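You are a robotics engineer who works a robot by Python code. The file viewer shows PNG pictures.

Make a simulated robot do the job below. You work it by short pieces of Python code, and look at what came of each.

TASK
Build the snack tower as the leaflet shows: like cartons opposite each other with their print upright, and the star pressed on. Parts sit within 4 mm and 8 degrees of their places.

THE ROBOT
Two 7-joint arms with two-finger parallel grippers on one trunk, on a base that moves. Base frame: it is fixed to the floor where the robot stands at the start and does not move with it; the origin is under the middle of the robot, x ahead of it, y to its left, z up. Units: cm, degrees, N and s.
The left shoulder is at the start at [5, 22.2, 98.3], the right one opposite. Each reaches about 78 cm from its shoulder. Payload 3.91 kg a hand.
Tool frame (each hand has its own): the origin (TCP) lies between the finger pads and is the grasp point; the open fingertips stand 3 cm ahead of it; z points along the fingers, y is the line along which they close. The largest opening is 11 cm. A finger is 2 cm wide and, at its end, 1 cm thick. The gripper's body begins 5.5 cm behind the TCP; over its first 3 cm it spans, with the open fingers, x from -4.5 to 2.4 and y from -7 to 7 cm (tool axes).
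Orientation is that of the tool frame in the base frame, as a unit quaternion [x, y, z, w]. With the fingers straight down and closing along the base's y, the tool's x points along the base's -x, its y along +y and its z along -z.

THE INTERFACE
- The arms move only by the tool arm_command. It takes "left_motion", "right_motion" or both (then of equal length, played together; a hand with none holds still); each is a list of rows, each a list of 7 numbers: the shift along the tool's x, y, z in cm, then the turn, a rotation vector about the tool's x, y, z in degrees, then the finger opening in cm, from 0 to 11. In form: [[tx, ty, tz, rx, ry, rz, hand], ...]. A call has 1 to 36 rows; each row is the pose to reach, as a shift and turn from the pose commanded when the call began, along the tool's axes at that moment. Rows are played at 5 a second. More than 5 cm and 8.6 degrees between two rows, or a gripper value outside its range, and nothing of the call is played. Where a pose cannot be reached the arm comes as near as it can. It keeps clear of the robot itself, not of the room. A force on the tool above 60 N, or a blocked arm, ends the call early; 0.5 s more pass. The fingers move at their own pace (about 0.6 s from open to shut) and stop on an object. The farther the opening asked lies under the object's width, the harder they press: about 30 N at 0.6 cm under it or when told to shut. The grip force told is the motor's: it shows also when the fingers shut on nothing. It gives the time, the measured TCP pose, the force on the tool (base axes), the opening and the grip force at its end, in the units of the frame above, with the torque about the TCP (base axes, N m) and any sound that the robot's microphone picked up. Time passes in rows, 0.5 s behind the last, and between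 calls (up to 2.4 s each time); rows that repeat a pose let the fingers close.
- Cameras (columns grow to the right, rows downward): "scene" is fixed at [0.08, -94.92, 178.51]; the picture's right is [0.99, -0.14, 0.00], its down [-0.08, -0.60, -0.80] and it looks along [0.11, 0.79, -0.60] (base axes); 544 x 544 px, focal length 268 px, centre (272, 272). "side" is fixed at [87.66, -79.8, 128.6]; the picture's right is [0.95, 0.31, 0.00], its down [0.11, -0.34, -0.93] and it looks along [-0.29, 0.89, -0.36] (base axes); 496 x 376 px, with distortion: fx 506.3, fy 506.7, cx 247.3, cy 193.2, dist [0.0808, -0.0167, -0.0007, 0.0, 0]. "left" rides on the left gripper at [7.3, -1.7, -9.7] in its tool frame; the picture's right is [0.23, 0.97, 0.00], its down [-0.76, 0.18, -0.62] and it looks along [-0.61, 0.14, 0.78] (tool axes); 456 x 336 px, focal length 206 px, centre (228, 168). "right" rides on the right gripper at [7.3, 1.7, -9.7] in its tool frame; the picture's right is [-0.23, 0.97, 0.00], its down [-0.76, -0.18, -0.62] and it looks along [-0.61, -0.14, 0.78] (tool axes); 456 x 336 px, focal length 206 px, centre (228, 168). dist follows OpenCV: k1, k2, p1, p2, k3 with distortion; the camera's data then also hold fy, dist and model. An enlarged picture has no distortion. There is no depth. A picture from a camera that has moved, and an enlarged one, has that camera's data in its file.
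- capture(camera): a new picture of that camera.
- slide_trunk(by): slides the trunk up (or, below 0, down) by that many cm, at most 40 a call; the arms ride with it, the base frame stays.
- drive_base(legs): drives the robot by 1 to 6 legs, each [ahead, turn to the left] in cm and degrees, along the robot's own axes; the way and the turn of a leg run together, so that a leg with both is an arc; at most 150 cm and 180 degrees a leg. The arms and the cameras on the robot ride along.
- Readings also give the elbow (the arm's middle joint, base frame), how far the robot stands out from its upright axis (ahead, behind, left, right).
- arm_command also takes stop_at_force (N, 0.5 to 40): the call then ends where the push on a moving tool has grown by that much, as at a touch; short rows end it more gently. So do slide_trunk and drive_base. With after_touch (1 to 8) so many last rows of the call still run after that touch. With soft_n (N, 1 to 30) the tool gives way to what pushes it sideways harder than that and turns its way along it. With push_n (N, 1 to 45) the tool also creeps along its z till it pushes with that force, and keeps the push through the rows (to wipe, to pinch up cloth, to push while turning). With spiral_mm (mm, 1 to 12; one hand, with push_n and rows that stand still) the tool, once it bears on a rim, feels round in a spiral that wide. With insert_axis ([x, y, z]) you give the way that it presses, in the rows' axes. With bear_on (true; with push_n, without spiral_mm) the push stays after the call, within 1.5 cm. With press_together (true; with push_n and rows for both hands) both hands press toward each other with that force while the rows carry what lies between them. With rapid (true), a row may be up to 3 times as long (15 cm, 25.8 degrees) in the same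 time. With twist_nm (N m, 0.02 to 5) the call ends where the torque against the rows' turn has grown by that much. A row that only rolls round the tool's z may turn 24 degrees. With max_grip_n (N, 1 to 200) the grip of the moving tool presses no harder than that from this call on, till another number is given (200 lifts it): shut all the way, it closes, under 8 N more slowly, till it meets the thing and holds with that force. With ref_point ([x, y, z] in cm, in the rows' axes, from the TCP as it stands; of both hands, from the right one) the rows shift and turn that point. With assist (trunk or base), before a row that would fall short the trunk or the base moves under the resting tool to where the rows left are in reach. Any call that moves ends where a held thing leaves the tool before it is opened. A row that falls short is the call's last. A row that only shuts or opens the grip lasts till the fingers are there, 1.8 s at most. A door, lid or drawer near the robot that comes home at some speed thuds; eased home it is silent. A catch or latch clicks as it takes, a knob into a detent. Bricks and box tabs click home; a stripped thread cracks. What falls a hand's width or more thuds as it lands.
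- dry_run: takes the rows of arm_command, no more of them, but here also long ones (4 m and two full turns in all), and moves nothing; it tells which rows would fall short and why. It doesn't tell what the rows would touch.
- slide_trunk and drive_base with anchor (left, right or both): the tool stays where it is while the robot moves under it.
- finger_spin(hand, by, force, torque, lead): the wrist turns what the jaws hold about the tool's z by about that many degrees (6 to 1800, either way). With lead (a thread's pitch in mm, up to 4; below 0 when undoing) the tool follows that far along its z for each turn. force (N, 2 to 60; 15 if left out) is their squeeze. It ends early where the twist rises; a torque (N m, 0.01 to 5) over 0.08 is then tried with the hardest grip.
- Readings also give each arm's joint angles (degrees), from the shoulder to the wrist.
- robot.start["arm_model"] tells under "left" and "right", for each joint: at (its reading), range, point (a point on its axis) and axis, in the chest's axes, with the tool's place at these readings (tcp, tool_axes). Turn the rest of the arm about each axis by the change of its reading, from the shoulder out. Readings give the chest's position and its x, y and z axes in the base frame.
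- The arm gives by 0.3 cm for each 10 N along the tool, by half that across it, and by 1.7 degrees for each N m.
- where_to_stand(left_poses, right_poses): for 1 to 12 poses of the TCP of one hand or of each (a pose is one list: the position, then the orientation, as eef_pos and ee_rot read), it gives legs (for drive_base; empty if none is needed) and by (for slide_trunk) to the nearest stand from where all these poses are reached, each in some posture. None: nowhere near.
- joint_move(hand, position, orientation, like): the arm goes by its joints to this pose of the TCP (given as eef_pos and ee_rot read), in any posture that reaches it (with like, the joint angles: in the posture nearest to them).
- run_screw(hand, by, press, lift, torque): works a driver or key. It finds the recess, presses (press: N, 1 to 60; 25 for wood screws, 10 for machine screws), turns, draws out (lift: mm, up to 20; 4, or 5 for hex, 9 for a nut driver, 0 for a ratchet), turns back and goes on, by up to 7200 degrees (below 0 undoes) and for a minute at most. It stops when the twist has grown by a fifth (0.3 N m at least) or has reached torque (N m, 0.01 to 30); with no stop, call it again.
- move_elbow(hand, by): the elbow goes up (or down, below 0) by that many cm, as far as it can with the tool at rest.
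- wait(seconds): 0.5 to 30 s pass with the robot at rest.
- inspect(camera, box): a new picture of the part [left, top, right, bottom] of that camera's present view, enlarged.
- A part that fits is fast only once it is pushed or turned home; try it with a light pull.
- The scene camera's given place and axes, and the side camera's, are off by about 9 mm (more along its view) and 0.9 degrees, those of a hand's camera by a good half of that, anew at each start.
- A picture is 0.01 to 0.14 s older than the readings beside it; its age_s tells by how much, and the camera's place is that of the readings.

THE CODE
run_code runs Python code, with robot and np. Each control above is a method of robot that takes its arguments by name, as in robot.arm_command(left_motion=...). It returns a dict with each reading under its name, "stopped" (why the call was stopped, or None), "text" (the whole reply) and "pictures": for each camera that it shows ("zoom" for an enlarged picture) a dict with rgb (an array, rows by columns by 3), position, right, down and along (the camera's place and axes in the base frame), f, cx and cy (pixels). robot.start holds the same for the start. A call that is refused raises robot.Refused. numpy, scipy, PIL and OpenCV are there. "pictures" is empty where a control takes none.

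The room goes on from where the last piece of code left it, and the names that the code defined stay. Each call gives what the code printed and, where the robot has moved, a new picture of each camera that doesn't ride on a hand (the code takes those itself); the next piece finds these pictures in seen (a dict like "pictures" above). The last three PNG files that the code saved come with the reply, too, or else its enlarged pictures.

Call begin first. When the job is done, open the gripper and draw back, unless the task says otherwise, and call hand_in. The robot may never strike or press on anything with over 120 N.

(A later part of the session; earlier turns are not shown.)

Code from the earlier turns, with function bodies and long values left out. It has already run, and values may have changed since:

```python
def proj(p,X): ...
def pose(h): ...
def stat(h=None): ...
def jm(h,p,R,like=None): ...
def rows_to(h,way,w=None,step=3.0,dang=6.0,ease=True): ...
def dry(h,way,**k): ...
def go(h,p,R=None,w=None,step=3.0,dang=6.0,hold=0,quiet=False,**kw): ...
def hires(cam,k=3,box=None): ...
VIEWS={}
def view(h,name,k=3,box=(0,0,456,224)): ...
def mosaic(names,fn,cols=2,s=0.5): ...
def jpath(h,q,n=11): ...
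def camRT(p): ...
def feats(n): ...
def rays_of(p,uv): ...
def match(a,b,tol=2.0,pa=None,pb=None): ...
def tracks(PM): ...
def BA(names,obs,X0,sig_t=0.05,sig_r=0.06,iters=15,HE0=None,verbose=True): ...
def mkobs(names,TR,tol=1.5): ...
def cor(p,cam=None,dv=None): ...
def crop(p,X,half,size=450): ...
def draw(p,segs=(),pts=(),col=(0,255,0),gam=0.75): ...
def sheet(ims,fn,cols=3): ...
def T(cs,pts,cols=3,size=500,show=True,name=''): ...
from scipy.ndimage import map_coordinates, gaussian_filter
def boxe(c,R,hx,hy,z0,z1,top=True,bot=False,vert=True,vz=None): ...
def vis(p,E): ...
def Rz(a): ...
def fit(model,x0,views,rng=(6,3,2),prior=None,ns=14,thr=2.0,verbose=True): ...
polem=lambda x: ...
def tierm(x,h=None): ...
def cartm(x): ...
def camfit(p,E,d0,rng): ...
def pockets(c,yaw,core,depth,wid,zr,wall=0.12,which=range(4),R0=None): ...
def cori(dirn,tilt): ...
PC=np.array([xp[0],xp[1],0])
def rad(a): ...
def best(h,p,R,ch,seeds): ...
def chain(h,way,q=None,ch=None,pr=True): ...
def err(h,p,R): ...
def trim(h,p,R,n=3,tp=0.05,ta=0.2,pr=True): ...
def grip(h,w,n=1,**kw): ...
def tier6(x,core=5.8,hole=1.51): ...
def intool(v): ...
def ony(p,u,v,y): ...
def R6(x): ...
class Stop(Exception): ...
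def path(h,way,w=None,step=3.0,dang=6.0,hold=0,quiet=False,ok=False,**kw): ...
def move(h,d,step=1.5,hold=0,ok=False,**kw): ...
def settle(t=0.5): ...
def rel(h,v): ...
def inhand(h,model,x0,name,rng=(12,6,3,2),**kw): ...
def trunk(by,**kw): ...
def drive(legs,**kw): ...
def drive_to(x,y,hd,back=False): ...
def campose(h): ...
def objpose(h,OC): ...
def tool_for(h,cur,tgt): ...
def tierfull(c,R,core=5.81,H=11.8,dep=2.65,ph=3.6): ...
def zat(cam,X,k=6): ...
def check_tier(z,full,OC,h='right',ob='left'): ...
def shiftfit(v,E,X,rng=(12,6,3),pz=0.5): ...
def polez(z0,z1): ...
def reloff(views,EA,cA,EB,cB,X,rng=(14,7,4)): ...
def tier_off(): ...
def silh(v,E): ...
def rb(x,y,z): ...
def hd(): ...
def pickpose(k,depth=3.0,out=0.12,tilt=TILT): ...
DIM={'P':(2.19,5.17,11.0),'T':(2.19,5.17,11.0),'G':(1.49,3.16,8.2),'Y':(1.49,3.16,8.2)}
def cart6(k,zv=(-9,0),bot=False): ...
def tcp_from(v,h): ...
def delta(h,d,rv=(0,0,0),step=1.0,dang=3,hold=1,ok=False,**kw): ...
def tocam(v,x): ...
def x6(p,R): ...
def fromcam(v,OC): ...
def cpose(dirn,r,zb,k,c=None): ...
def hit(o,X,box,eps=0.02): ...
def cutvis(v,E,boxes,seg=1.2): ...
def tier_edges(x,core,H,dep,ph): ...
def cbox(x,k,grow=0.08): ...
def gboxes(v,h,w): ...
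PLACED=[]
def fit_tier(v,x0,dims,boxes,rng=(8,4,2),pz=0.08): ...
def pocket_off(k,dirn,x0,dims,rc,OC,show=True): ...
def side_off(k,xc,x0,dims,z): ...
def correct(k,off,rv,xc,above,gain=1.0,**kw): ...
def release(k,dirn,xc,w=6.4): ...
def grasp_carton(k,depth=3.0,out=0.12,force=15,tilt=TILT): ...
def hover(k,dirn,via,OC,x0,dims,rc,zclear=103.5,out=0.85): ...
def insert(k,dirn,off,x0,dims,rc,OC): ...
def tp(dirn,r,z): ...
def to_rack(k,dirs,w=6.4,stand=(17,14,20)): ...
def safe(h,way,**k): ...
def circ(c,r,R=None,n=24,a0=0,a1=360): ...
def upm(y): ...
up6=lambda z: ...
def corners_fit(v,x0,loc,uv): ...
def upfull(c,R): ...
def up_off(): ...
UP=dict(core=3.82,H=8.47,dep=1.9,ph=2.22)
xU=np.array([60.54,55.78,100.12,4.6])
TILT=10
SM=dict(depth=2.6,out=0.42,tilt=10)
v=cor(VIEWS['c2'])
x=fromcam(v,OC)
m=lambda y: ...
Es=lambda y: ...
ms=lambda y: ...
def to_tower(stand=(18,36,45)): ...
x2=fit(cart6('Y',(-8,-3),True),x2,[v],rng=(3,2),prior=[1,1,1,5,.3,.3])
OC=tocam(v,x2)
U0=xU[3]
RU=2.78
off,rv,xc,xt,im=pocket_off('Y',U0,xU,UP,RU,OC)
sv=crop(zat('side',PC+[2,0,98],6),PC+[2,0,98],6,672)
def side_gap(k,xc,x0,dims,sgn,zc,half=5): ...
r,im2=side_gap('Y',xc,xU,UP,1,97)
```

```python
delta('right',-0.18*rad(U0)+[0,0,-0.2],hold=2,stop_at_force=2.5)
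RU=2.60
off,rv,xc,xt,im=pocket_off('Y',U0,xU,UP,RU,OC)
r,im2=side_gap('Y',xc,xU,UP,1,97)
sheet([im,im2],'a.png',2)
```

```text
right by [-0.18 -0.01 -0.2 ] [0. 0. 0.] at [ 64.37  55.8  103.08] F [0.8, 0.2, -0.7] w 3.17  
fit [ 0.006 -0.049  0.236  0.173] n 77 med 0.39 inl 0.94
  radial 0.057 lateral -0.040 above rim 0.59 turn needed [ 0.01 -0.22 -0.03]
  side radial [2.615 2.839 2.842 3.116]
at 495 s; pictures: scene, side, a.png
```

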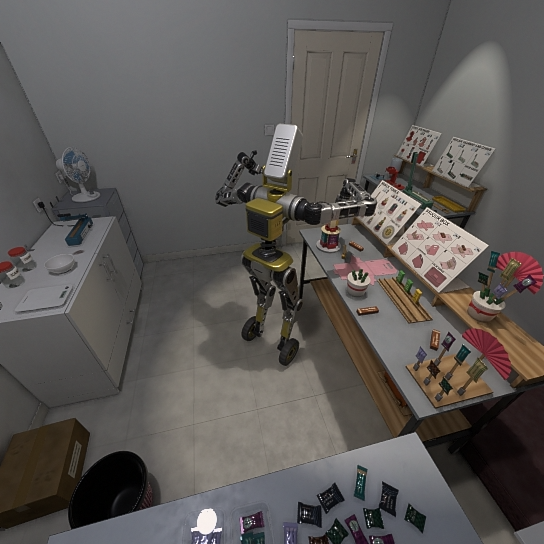

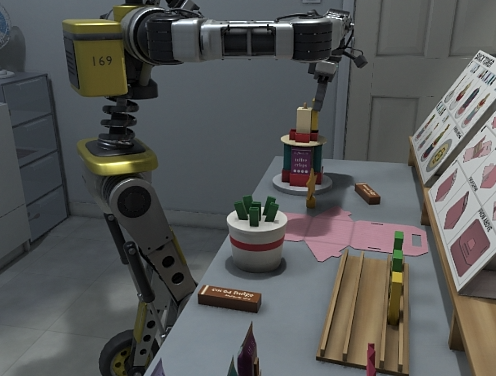

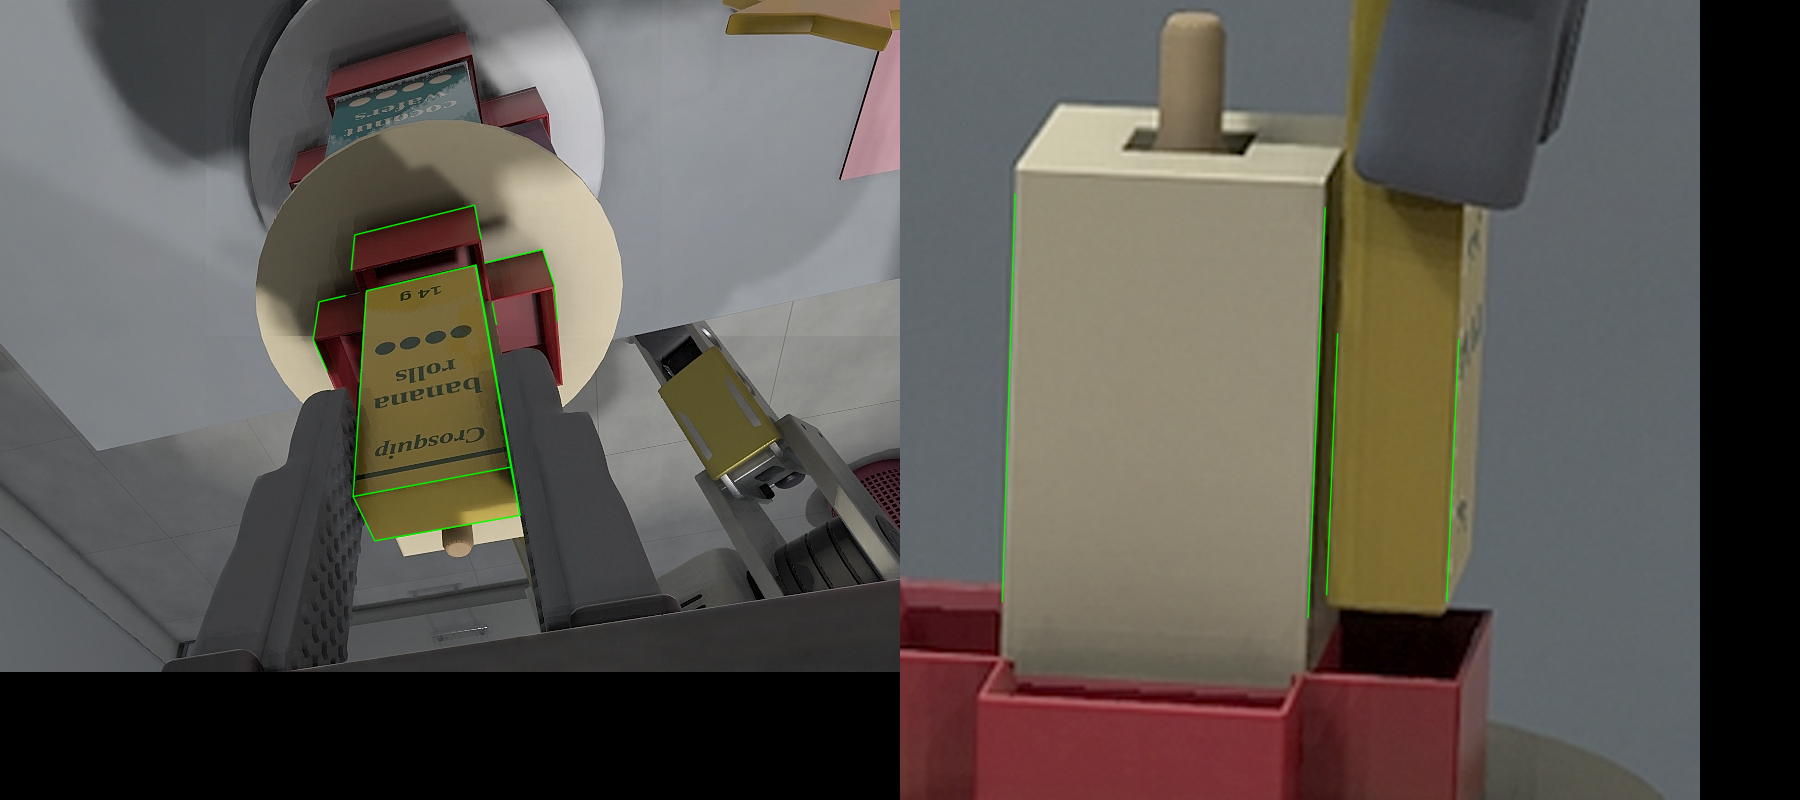

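```python
def insert(k,dirn,off,x0,dims,rc,OC):
    z0=pose('right')[0][2]; ph=dims['ph']
    delta('right',[-off[0]*.8,-off[1]*.8,-0.3],step=0.3,hold=1,stop_at_force=2.5)
    delta('right',[0,0,-(off[2]+0.7)],step=0.25,hold=0,stop_at_force=2.5)
    r=delta('right',[0,0,-(ph-1.0+0.8)],step=0.2,hold=1,stop_at_force=3,ok=True)
    print('went down',z0-pose('right')[0][2]); assert r['stopped']
    return pocket_off(k,dirn,x0,dims,rc,OC)
off,rv,xc,xt,im=insert('Y',U0,off,xU,UP,RU,OC)
sv=crop(zat('side',PC+[2,0,98],6),PC+[2,0,98],6,672)
sheet([im,draw(sv)],'a.png',2)
assert off[2]<-2.0
def release(k,dirn,xc,w=4.4):
    grip('right',w,3)
    zt=pose('right')[1].apply([0,0,1])
    delta('right',-5*zt,step=0.8,hold=0,stop_at_force=4)
    PLACED.append((k,xc))
    P=pose('right')[0]; delta('right',2*rad(dirn)+[0,0,max(2,111-P[2])],step=2.5,hold=0)
release('Y2',U0,xc)
```

```text
right by [-0.05  0.03 -0.3 ] [0. 0. 0.] at [ 64.3   55.95 102.72] F [-0.7, -1.0, -0.4] w 3.17  
right by [ 0.    0.   -1.29] [0. 0. 0.] at [ 64.31  56.05 101.51] F [0.3, 0.1, 0.4] w 3.17  
right by [ 0.    0.   -2.02] [0. 0. 0.] at [ 64.24  55.88 100.08] F [-0.2, 0.7, 0.2] w 3.17 stopped in row 11 (right hand): the force on the tool changed by as much as was asked; the commanded pose now lies on the row's line, as far along as the tool got 
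went down 3.0
fit [-0.024 -0.141  0.115  0.218] n 65 med 0.27 inl 0.86
  radial 0.014 lateral -0.016 above rim -2.42 turn needed [ 0.03 -0.23 -0.01]
right grip w 4.35 g 0.1 F [-0.7, -0.1, 0.3] p [64.25, 55.93, 100.07] None
right by [0.88 0.05 4.92] [0. 0. 0.] at [ 65.21  55.95 105.11] F [-0.2, -0.1, 0.0] w 4.35  
right by [1.99 0.16 5.89] [0. 0. 0.] at [ 67.06  56.2  110.93] F [-0.3, -0.7, 0.4] w 4.35
at 504 s; pictures: scene, side, a.png
```

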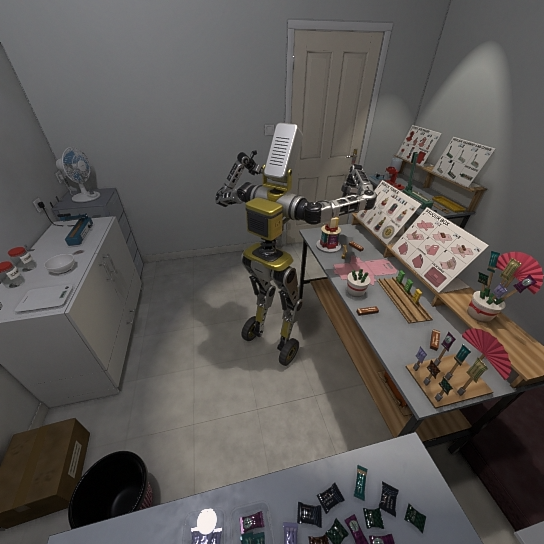

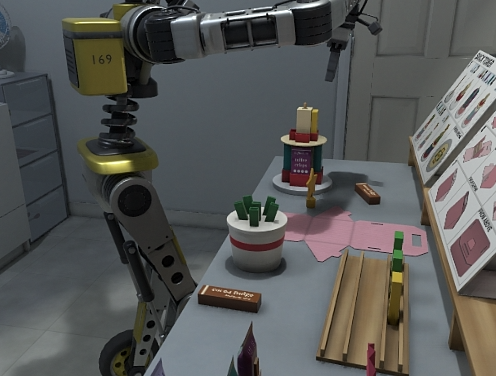

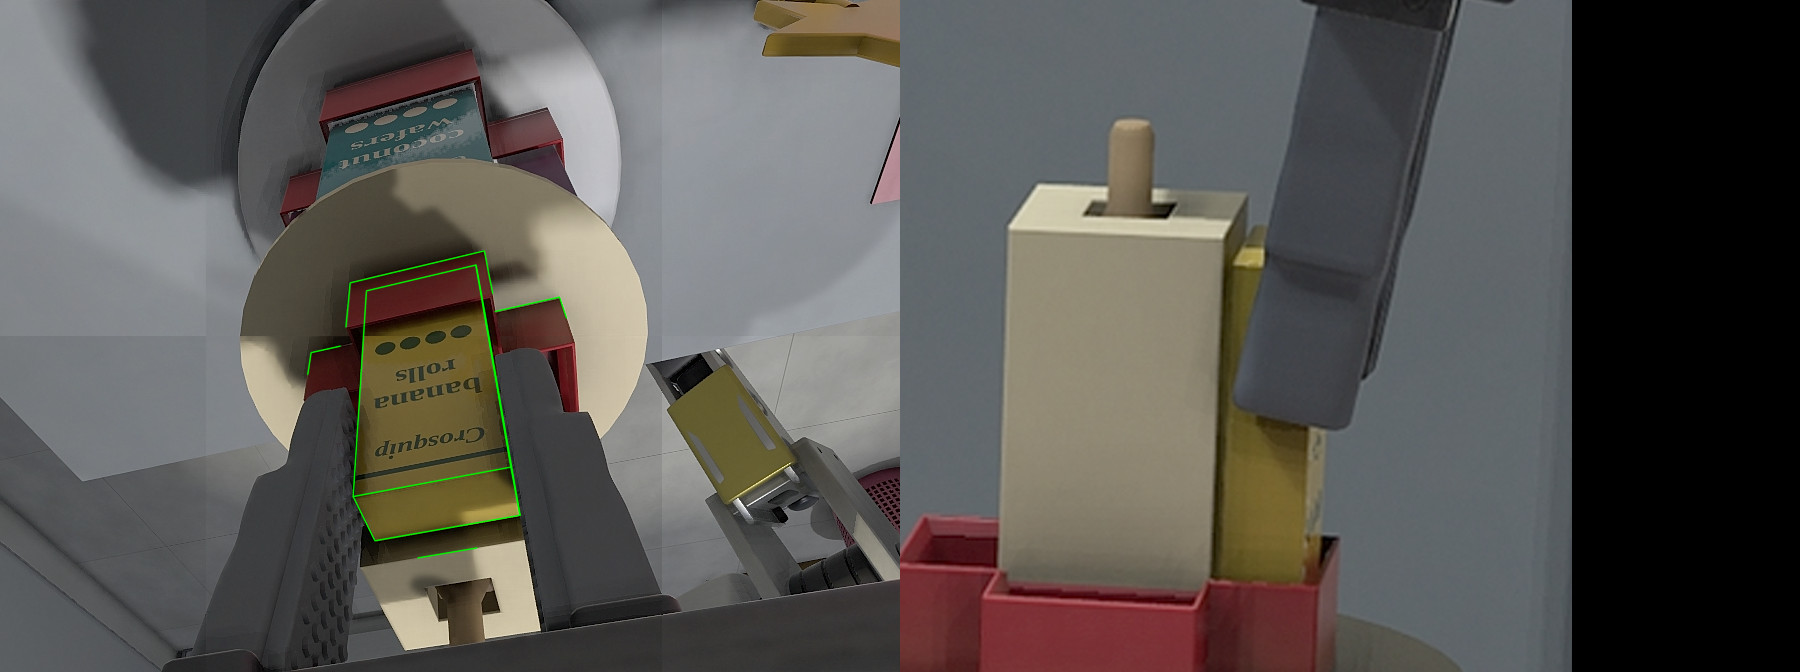

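```python
def to_rack(k,dirs,w=5.0,stand=(19,11,30),at=(72,46,114.)):
    P=pose('right')[0]
    path('right',[(np.array([P[0],P[1],113.]),pose('right')[1])]+[(np.array(at),cori(d,TILT)) for d in dirs],w=w,dang=7,quiet=True)
    drive_to(*stand,back=True)
    p,R=pickpose(k,**SM)
    safe('right',[(p+[-3,0,18],R),(p+[0,0,6],R)],dang=7,hold=2)
to_rack('Y1',[290,200])
OC=grasp_carton('Y1',force=12,**SM)
to_tower()
UN=U0+180
off,rv,xc,xt,im=hover('Y',UN,[(np.array([62,48,113.]),cori(UN,TILT))],OC,xU,UP,RU,zclear=104,out=0.9)
correct('Y',off,rv,xc,0.6)
off,rv,xc,xt,im=pocket_off('Y',UN,xU,UP,RU,OC)
r,im2=side_gap('Y',xc,xU,UP,-1,97)
sheet([im,im2],'b.png',2)
```

```text
base [17.9, 36.43, 92.6] chest [18.12, 36.03, 119.4] L [-21.69, 72.11, 119.46] R [46.87, 82.88, 113.93] w 11.01 5.05 None
base [18.92, 11.4, 92.7] chest [19.15, 10.72, 119.54] L [-20.66, 46.95, 119.48] R [47.92, 57.69, 114.02] w 11.01 5.05 None
base [19.04, 10.91, 30.3] chest [19.11, 11.08, 119.37] L [32.84, 63.11, 119.42] R [74.01, 7.15, 113.92] w 11.01 5.05 None
right at [87.5  -4.9  93.17] err [-0.123 -0.148  0.088] [-0.12  0.01  0.16] F [0.5, 0.1, 0.5] w 5.05 g 0.1 J [83.1, 62.7, -95.5, 69.6, 84.7, -70.1, 37.5]  
fit [88.435 -4.855 86.722  1.378  0.005 -0.004] n 80 med 0.25 inl 1.0
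  seen - known [-0.129 -0.122 -0.005  0.172  0.005 -0.004]
right by [-0.03 -0.07 -2.43] [ 0.34 -0.06  0.04] at [87.54 -4.87 90.65] F [0.3, 0.2, 0.0] w 5.05  
right by [ 0.   0.  -3.6] [0. 0. 0.] at [87.62 -4.86 86.99] F [0.7, 0.0, -0.1] w 5.05  
right grip w 3.18 g 11.8 F [-0.1, -0.4, 0.7] p [87.62, -4.85, 86.98] None
right by [0. 0. 3.] [0. 0. 0.] at [87.55 -4.94 90.03] F [-0.1, 0.7, -0.7] w 3.18  
fit [88.353 -4.971 89.899  1.863  1.174 -0.823] n 92 med 0.27 inl 0.89
  in hand - expected [-0.077 -0.107  0.144  0.651  0.852 -0.671]
right by [ 0.    0.   10.97] [0. 0. 0.] at [ 87.59  -4.82 101.06] F [0.2, -0.8, -0.9] w 3.18  
base [18.91, 10.96, 92.3] chest [19.16, 11.03, 119.34] L [-20.51, 47.22, 119.5] R [44.88, 60.15, 113.88] w 11.01 3.18 None
base [18.07, 36.55, 92.6] chest [18.04, 36.6, 119.44] L [-21.71, 72.79, 119.41] R [43.83, 85.75, 113.75] w 11.01 3.18 None
base [17.59, 36.29, 45.3] chest [17.98, 36.43, 119.56] L [17.39, 90.22, 119.41] R [71.52, 51.11, 113.97] w 11.01 3.18 None
right p [ 71.52  51.11 113.97] q [-0.145  0.986  0.014  0.086] F [-0.4, -0.9, -0.3] w 3.18 g 11.3 J [106.3, 52.4, -87.4, 95.6, 91.9, -101.1, 71.6] elb [66.68, 22.25, 125.09]
base [17.59, 36.29, 45.3] chest [17.98, 36.43, 119.56] out [51.9, 29.3, 55.9, 50.9] stopped None t 540.3
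right at [ 56.18  55.77 103.05] err [ 0.05   0.127 -0.173] [-0.54  0.31 -0.18] F [-0.7, 0.9, -0.3] w 3.18 g 11.3 J [96.9, 37.9, -93.3, 113.8, 87.9, -93.7, 117.2]  
fit [ 0.044 -0.18   0.16   0.055] n 62 med 0.21 inl 0.97
  radial 0.876 lateral -0.209 above rim 0.96 turn needed [ 0.41 -0.36  0.27]
right by [ 0.84 -0.2  -0.36] [ 0.41 -0.36  0.27] at [ 57.    55.49 102.8 ] F [-1.9, -0.4, 0.6] w 3.18  
fit [-0.006 -0.134  0.311 -0.074] n 77 med 0.24 inl 0.96
  radial 0.013 lateral -0.045 above rim 0.61 turn needed [-0.17 -0.11 -0.41]
Traceback (most recent call last):
  File "code93", line 12, in side_gap
    _,a=shiftfit(sv,E,X,(7,5,3),0.001)
        ~~~~~~~~^^^^^^^^^^^^^^^^^^^^^^
  File "code51", line 5, in shiftfit
    x=fit(m,[0,0],[v],rng=rng,prior=[3,pz],verbose=False,ns=20); return lat,x
  File "code28", line 47, in fit
    s=least_squares(res,x,loss='soft_l1' if rg>3 else 'cauchy',f_scale=0.7); x=s.x
  File "code28", line 43, in res
    m=M[:,0]==iv
      ~^^^^^
IndexError: too many indices for array: array is 1-dimensional, but 2 were indexed
at 548 s; pictures: scene, side, a.png
```

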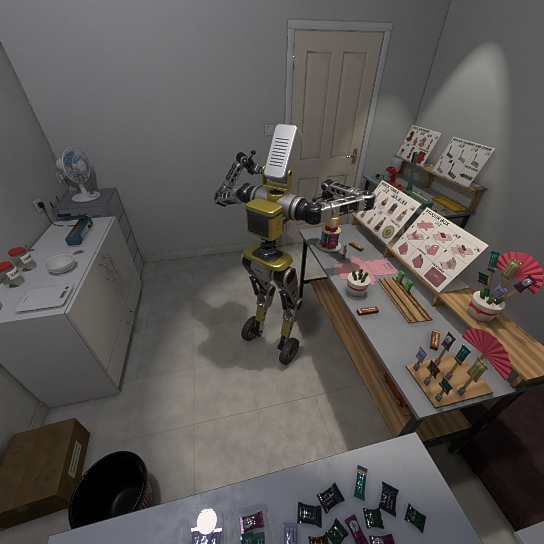

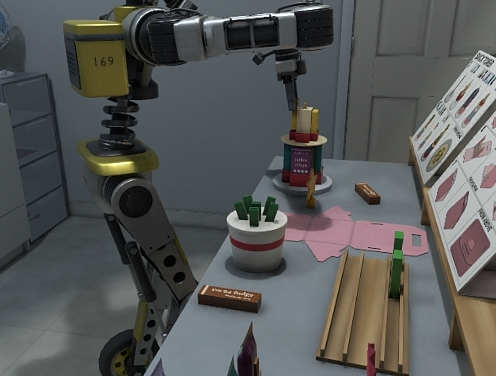

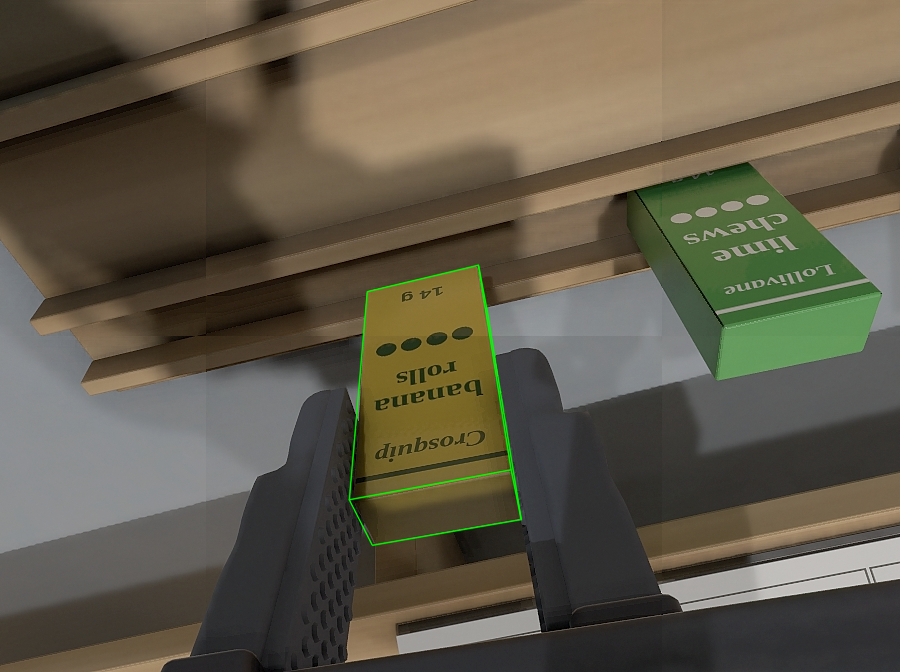

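```python
OCS=tocam(v,x2)   # in-hand pose of the first small carton
def refit_hand(k,OC0,name='c3'):
    v=cor(VIEWS[name]); x1=fromcam(v,OC0); H=DIM[k[0]][2]
    mm=lambda z:[e for i,e in enumerate(cart6(k,(-H,-3.6),True)(z))]
    z=fit(mm,x1,[v],rng=(5,3,2),prior=[1,1,1,.3,.1,.15]); print('  change',z-x1); return tocam(v,z)
OC=refit_hand('Y',OCS)
off,rv,xc,xt,im=pocket_off('Y',UN,xU,UP,RU,OC)
_sf=shiftfit
def shiftfit(v,E,X,rng=(12,6,3),pz=0.5):
    try: return _sf(v,E,X,rng,pz)
    except IndexError:
        d=np.array(X)-v['position']; lat=np.array([-d[1],d[0],0]); return lat/np.linalg.norm(lat),np.array([0.,0.])
r,im2=side_gap('Y',xc,xU,UP,-1,97)
sheet([im,im2],'b.png',2)
```

```text
fit [ 58.103  55.479 102.645   4.412  -0.186   0.791] n 94 med 0.36 inl 0.9
  change [-0.049  0.008  0.142 -0.112  0.175  0.056]
fit [-0.004 -0.134  0.309 -0.067] n 77 med 0.25 inl 0.95
  radial -0.049 lateral -0.009 above rim 0.47 turn needed [ 0.19 -0.79  0.12]
  side radial [2.682 2.684 2.883 3.105]
at 548 s; pictures: b.png
```

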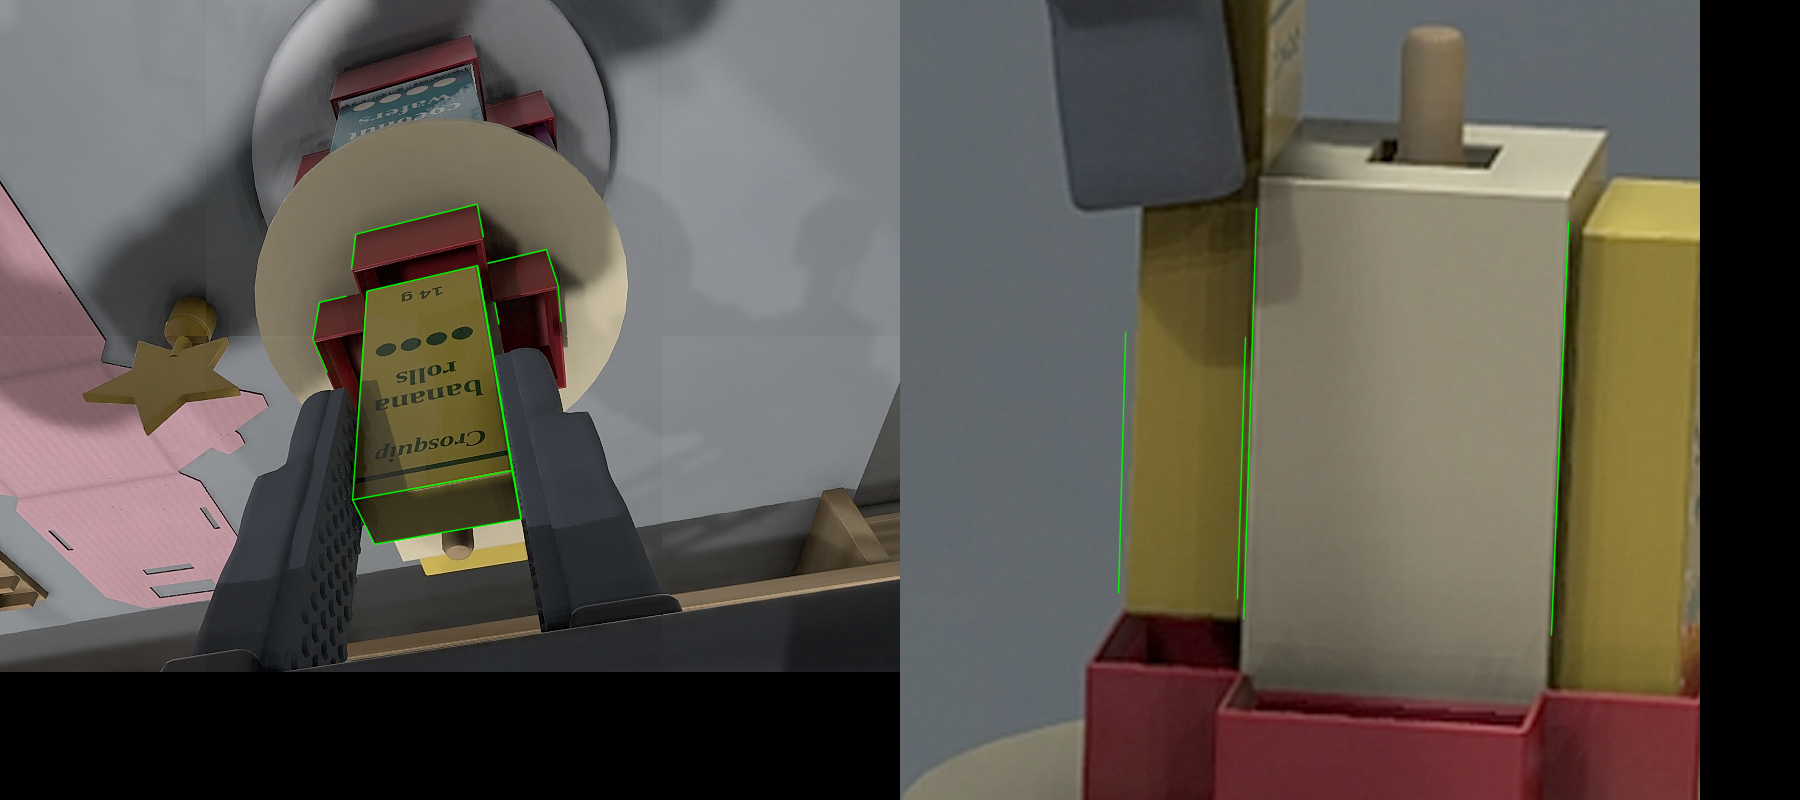

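```python
RU=2.64
o2=off.copy(); o2[:2]=(-0.11*rad(UN)+(off@rad(UN+90))*rad(UN+90))[:2]
correct('Y',o2,rv,xc,off[2])
off,rv,xc,xt,im=pocket_off('Y',UN,xU,UP,RU,OC)
r,im2=side_gap('Y',xc,xU,UP,-1,97)
sheet([im,im2],'b.png',2)
```

```text
right by [-0.22 -0.05 -0.01] [ 0.19 -0.79  0.12] at [ 56.83  55.33 102.66] F [1.0, 0.4, 0.6] w 3.18  
fit [-0.085 -0.168  0.28   0.025] n 77 med 0.27 inl 0.96
  radial -0.100 lateral 0.059 above rim 0.48 turn needed [-0.15  0.5   0.11]
  side radial [2.68  2.688 2.955 3.105]
at 549 s; pictures: scene, side, b.png
```

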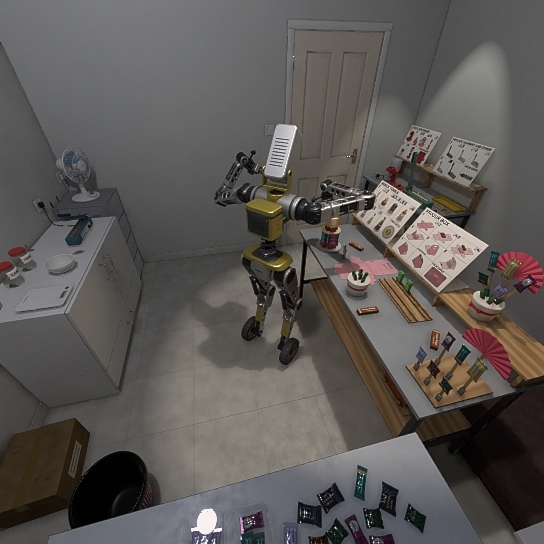

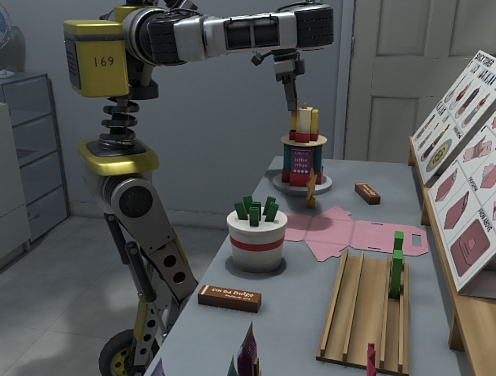

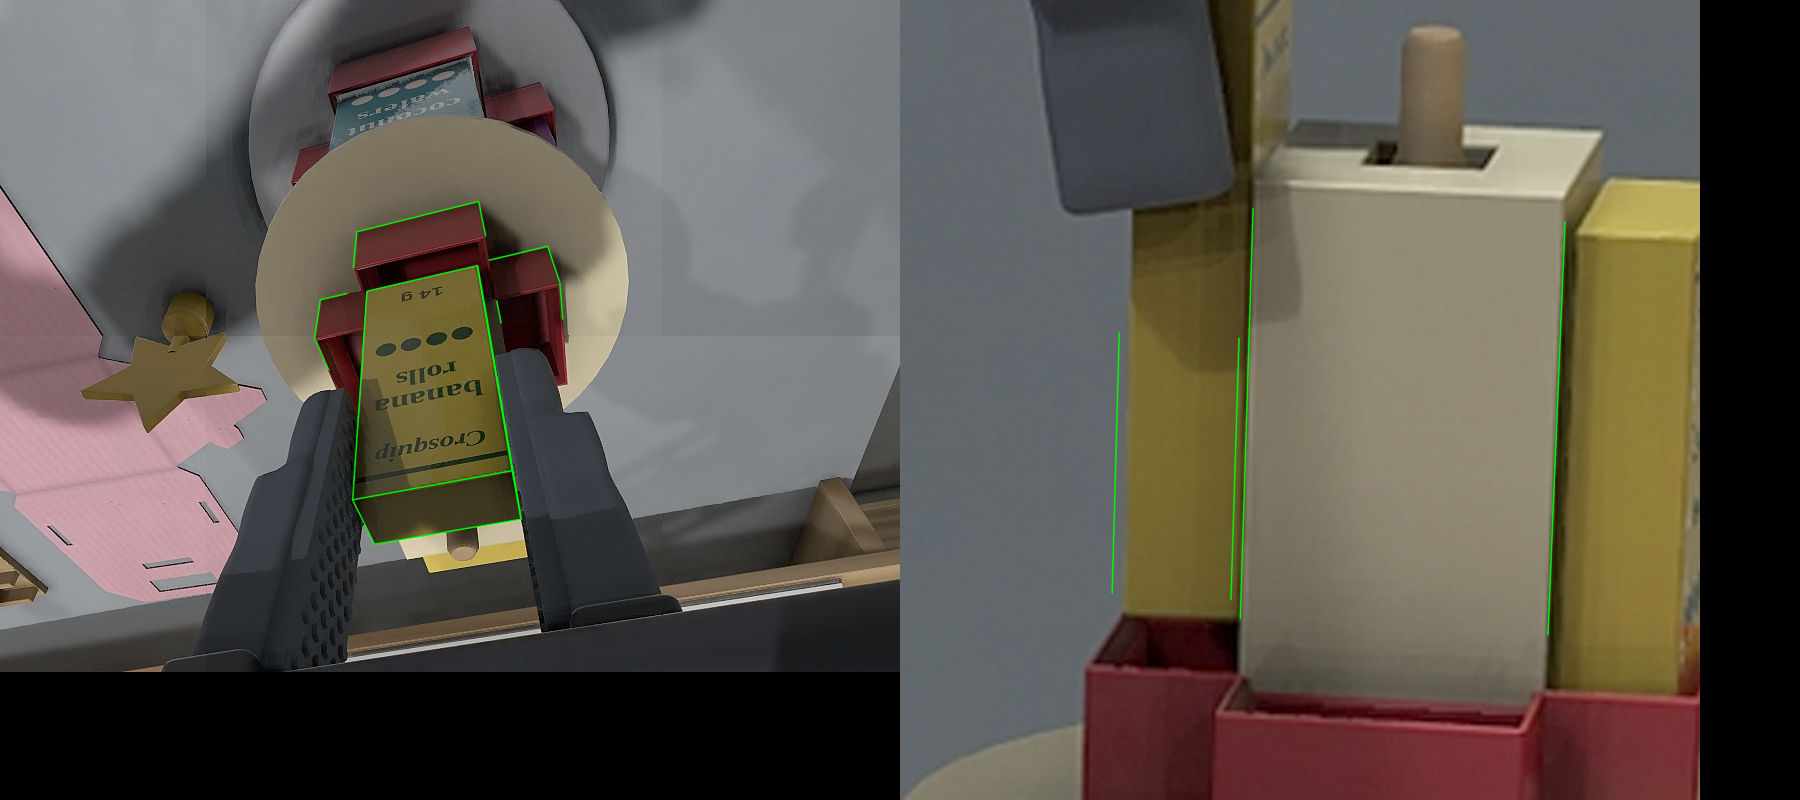

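```python
delta('right',0.12*rad(UN)-0.04*rad(UN+90),hold=2)
off,rv,xc,xt,im=pocket_off('Y',UN,xU,UP,RU,OC)
r,im2=side_gap('Y',xc,xU,UP,-1,97)
assert abs(off[:2]).max()<0.11
off,rv,xc,xt,im=insert('Y',UN,off*[.5,.5,1],xU,UP,RU,OC)
sv=crop(zat('side',PC+[-1,0,98],6),PC+[-1,0,98],6,672)
sheet([im2,draw(sv)],'a.png',2)
assert off[2]<-2.1
release('Y1',UN,xc)
```

```text
right by [-0.12  0.03  0.  ] [0. 0. 0.] at [ 56.7   55.41 102.71] F [-0.7, 1.0, 0.6] w 3.18  
fit [ 0.129 -0.112  0.001 -0.443] n 54 med 0.49 inl 0.74
  radial 0.172 lateral 0.212 above rim 0.74 turn needed [-0.11  0.48 -0.17]
  side radial [2.689 2.861 2.862 3.105]
Traceback (most recent call last):
  File "code99", line 5, in <module>
    assert abs(off[:2]).max()<0.11
           ^^^^^^^^^^^^^^^^^^^^^^^
AssertionError
at 550 s; pictures: scene, side, 1002_zoom.png, 1003_zoom.png, 1005_zoom.png
```

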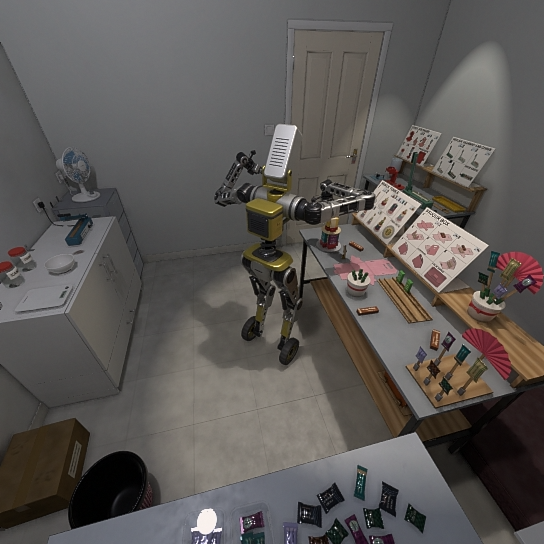

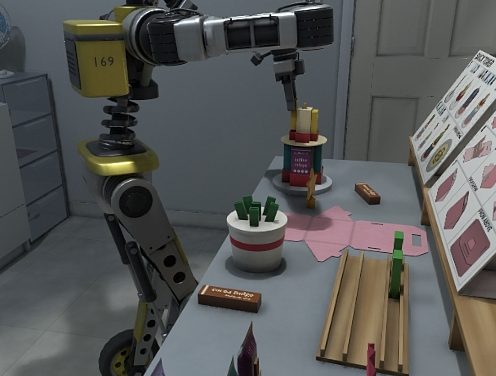

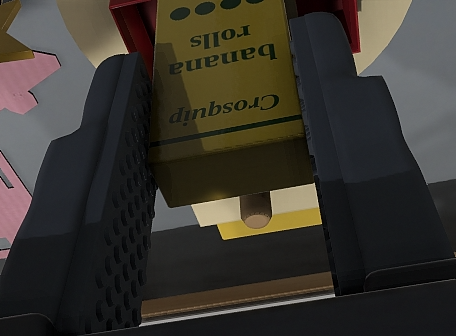

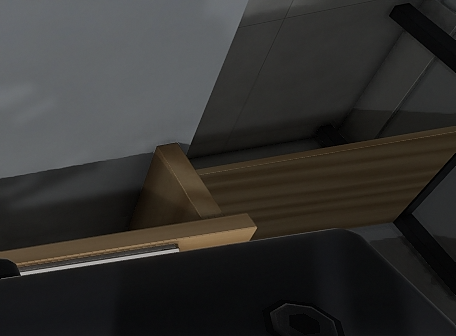

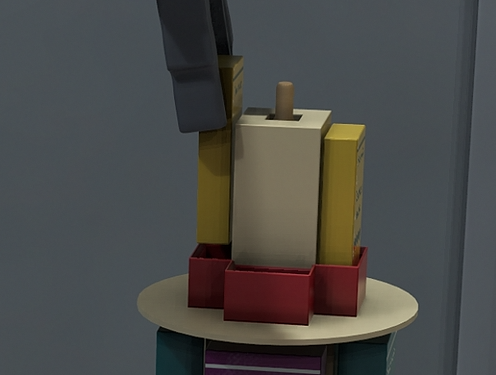

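```python
def escore(v,E,G=None):
    "mean colour step across the model's edges"
    if G is None: G=gaussian_filter(np.asarray(v['rgb']).astype(np.float32),(0.8,0.8,0))
    A=proj(v,np.array([e[0] for e in E])); B=proj(v,np.array([e[1] for e in E])); D=B-A; L=np.linalg.norm(D,axis=1); N=np.c_[-D[:,1],D[:,0]]/L[:,None]
    tot=0
    for s in (.2,.5,.8):
        C=A+D*s-0.5; g=[np.stack([map_coordinates(G[...,k],[(C+t*N)[:,1],(C+t*N)[:,0]],order=1,mode='nearest') for k in range(3)],1) for t in(-1.2,1.2)]
        tot+=(np.minimum(np.linalg.norm(g[0]-g[1],axis=1),30)*L).sum()
    return tot/(3*L.sum())
def fit_tier(v,x0,dims,boxes,rng=(4,3,2),pz=0.08):
    E,B=tier_edges(x0,**dims); pole=(np.array([x0[0],x0[1],90]),Rz(x0[3]),(.8,.8,12))
    S_=cutvis(v,E,B+boxes+[pole]+[cbox(x,k) for k,x in PLACED]); c=np.array(x0[:3])
    A=np.array([s[0] for s in S_])-c; B_=np.array([s[1] for s in S_])-c
    def m(d):
        R=Rz(d[3]); return [(a,b,None) for a,b in zip(R.apply(A)+c+d[:3],R.apply(B_)+c+d[:3])]
    G=gaussian_filter(np.asarray(v['rgb']).astype(np.float32),(1.2,1.2,0))
    g=np.arange(-.42,.43,.06); sc_=[(escore(v,m(np.array([a,b,0.15,0])),G),a,b) for a in g for b in g]; _,a,b=max(sc_)
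    d=fit(m,[a,b,0.15,0],[v],rng=rng,prior=[.5,.5,pz/4,2],ns=5)
    return np.array(x0[:4])+d,m(d)
off,rv,xc,xt,im=pocket_off('Y',UN,xU,UP,RU,OC)
r,im2=side_gap('Y',xc,xU,UP,-1,97)
sheet([im,im2],'b.png',2)
```

```text
fit [ 0.031 -0.309  0.251 -0.177] n 78 med 0.29 inl 0.92
  radial 0.060 lateral 0.009 above rim 0.49 turn needed [-0.11  0.48  0.1 ]
  side radial [2.689 2.844 2.861 3.136]
at 550 s; pictures: b.png
```

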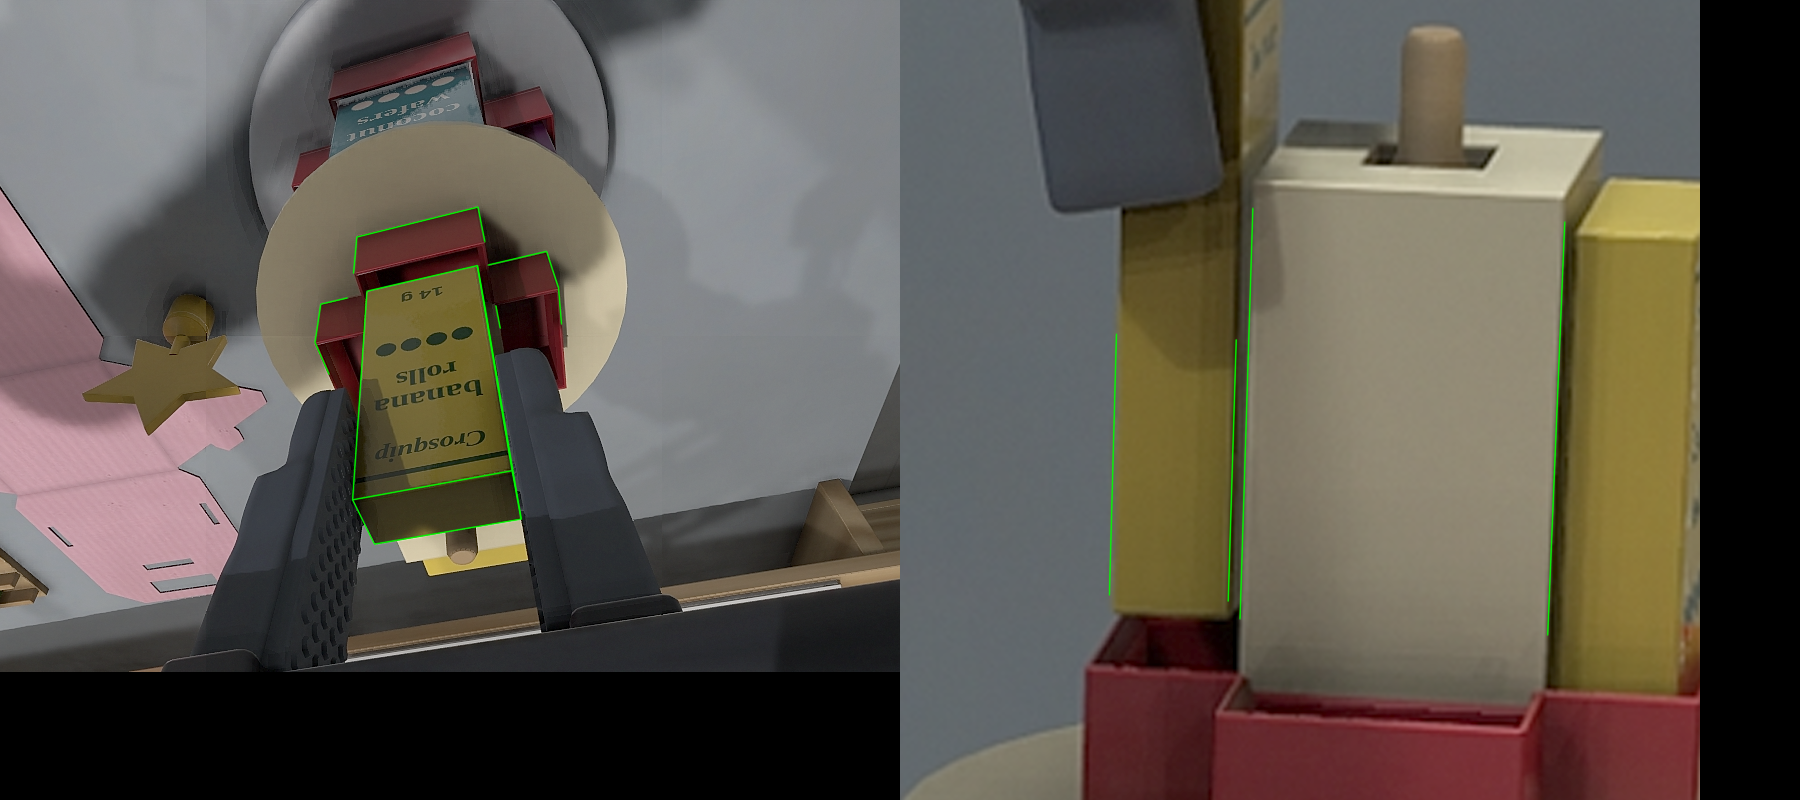

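```python
off,rv,xc,xt,im=insert('Y',UN,off*[.4,.4,1],xU,UP,RU,OC)
sv=crop(zat('side',PC+[-1,0,98],6),PC+[-1,0,98],6,672)
sheet([im,draw(sv)],'b.png',2)
assert off[2]<-2.1
release('Y1',UN,xc)
to_rack('G2',[200])
OC=grasp_carton('G2',force=12,**SM)
OC=refit_hand('G',OCS,'c2')
```

```text
right by [ 0.02  0.   -0.3 ] [0. 0. 0.] at [ 56.68  55.39 102.51] F [0.3, -0.2, -0.4] w 3.18  
right by [ 0.    0.   -1.19] [0. 0. 0.] at [ 56.73  55.43 101.39] F [0.7, -0.8, 0.1] w 3.18  
right by [ 0.    0.   -2.02] [0. 0. 0.] at [56.77 55.42 99.93] F [-0.4, 0.6, 0.7] w 3.18 stopped in row 10 (right hand): the force on the tool changed by as much as was asked; the commanded pose now lies on the row's line, as far along as the tool got 
went down 2.779999999999987
fit [ 0.032 -0.07   0.111 -0.136] n 65 med 0.27 inl 0.91
  radial 0.043 lateral 0.036 above rim -2.39 turn needed [-0.17  0.44  0.06]
right grip w 4.38 g 0.0 F [-0.3, 0.1, -0.1] p [56.77, 55.42, 99.93] None
right by [-0.92 -0.03  4.92] [0. 0. 0.] at [ 55.9   55.45 104.89] F [0.7, -0.3, 0.1] w 4.38  
right by [-1.99 -0.16  6.11] [0. 0. 0.] at [ 53.85  55.37 110.91] F [-0.3, -0.5, -0.3] w 4.38  
base [17.74, 36.48, 93.5] chest [18.08, 36.42, 119.96] L [-22.33, 71.65, 119.55] R [47.19, 82.86, 114.13] w 11.01 4.97 None
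base [19.53, 11.52, 93.5] chest [19.51, 11.25, 119.96] L [-20.89, 46.75, 119.47] R [48.48, 57.76, 114.12] w 11.01 4.97 None
base [19.37, 11.58, 30.1] chest [19.51, 11.24, 119.96] L [33.14, 63.31, 119.46] R [74.17, 6.1, 113.98] w 11.01 4.97 None
right at [87.35  3.06 93.12] err [-0.08  -0.205  0.034] [0.12 0.02 0.22] F [-0.3, 0.4, -0.7] w 4.97 g 0.0 J [81.1, 53.9, -92.7, 68.8, 81.5, -71.6, 45.8]  
fit [88.356  3.117 86.688  1.388  0.007  0.001] n 79 med 0.27 inl 0.97
  seen - known [-0.015 -0.166 -0.044  0.334  0.007  0.001]
right by [-0.02  0.09 -2.51] [-0.14  0.02  0.17] at [87.5   3.24 90.53] F [-0.1, -0.9, 0.0] w 4.97  
right by [ 0.   0.  -3.6] [0. 0. 0.] at [87.41  3.28 87.16] F [0.2, -0.5, -0.5] w 4.97  
right grip w 3.15 g 11.4 F [0.3, 0.5, 0.2] p [87.41, 3.29, 87.16] None
right by [0. 0. 3.] [0. 0. 0.] at [87.4   3.31 90.14] F [0.2, -0.5, -0.6] w 3.15  
fit [88.367  3.31  89.778  1.025  0.297  0.62 ] n 93 med 0.25 inl 0.9
  in hand - expected [ 0.051 -0.107 -0.018 -0.089  0.583  0.56 ]
fit [88.369  3.311 89.775  1.037  0.277  0.621] n 93 med 0.24 inl 0.9
  change [-0.084 -0.     0.118 -0.322  0.209  0.589]
at 578 s; pictures: scene, side, b.png, a.png
```

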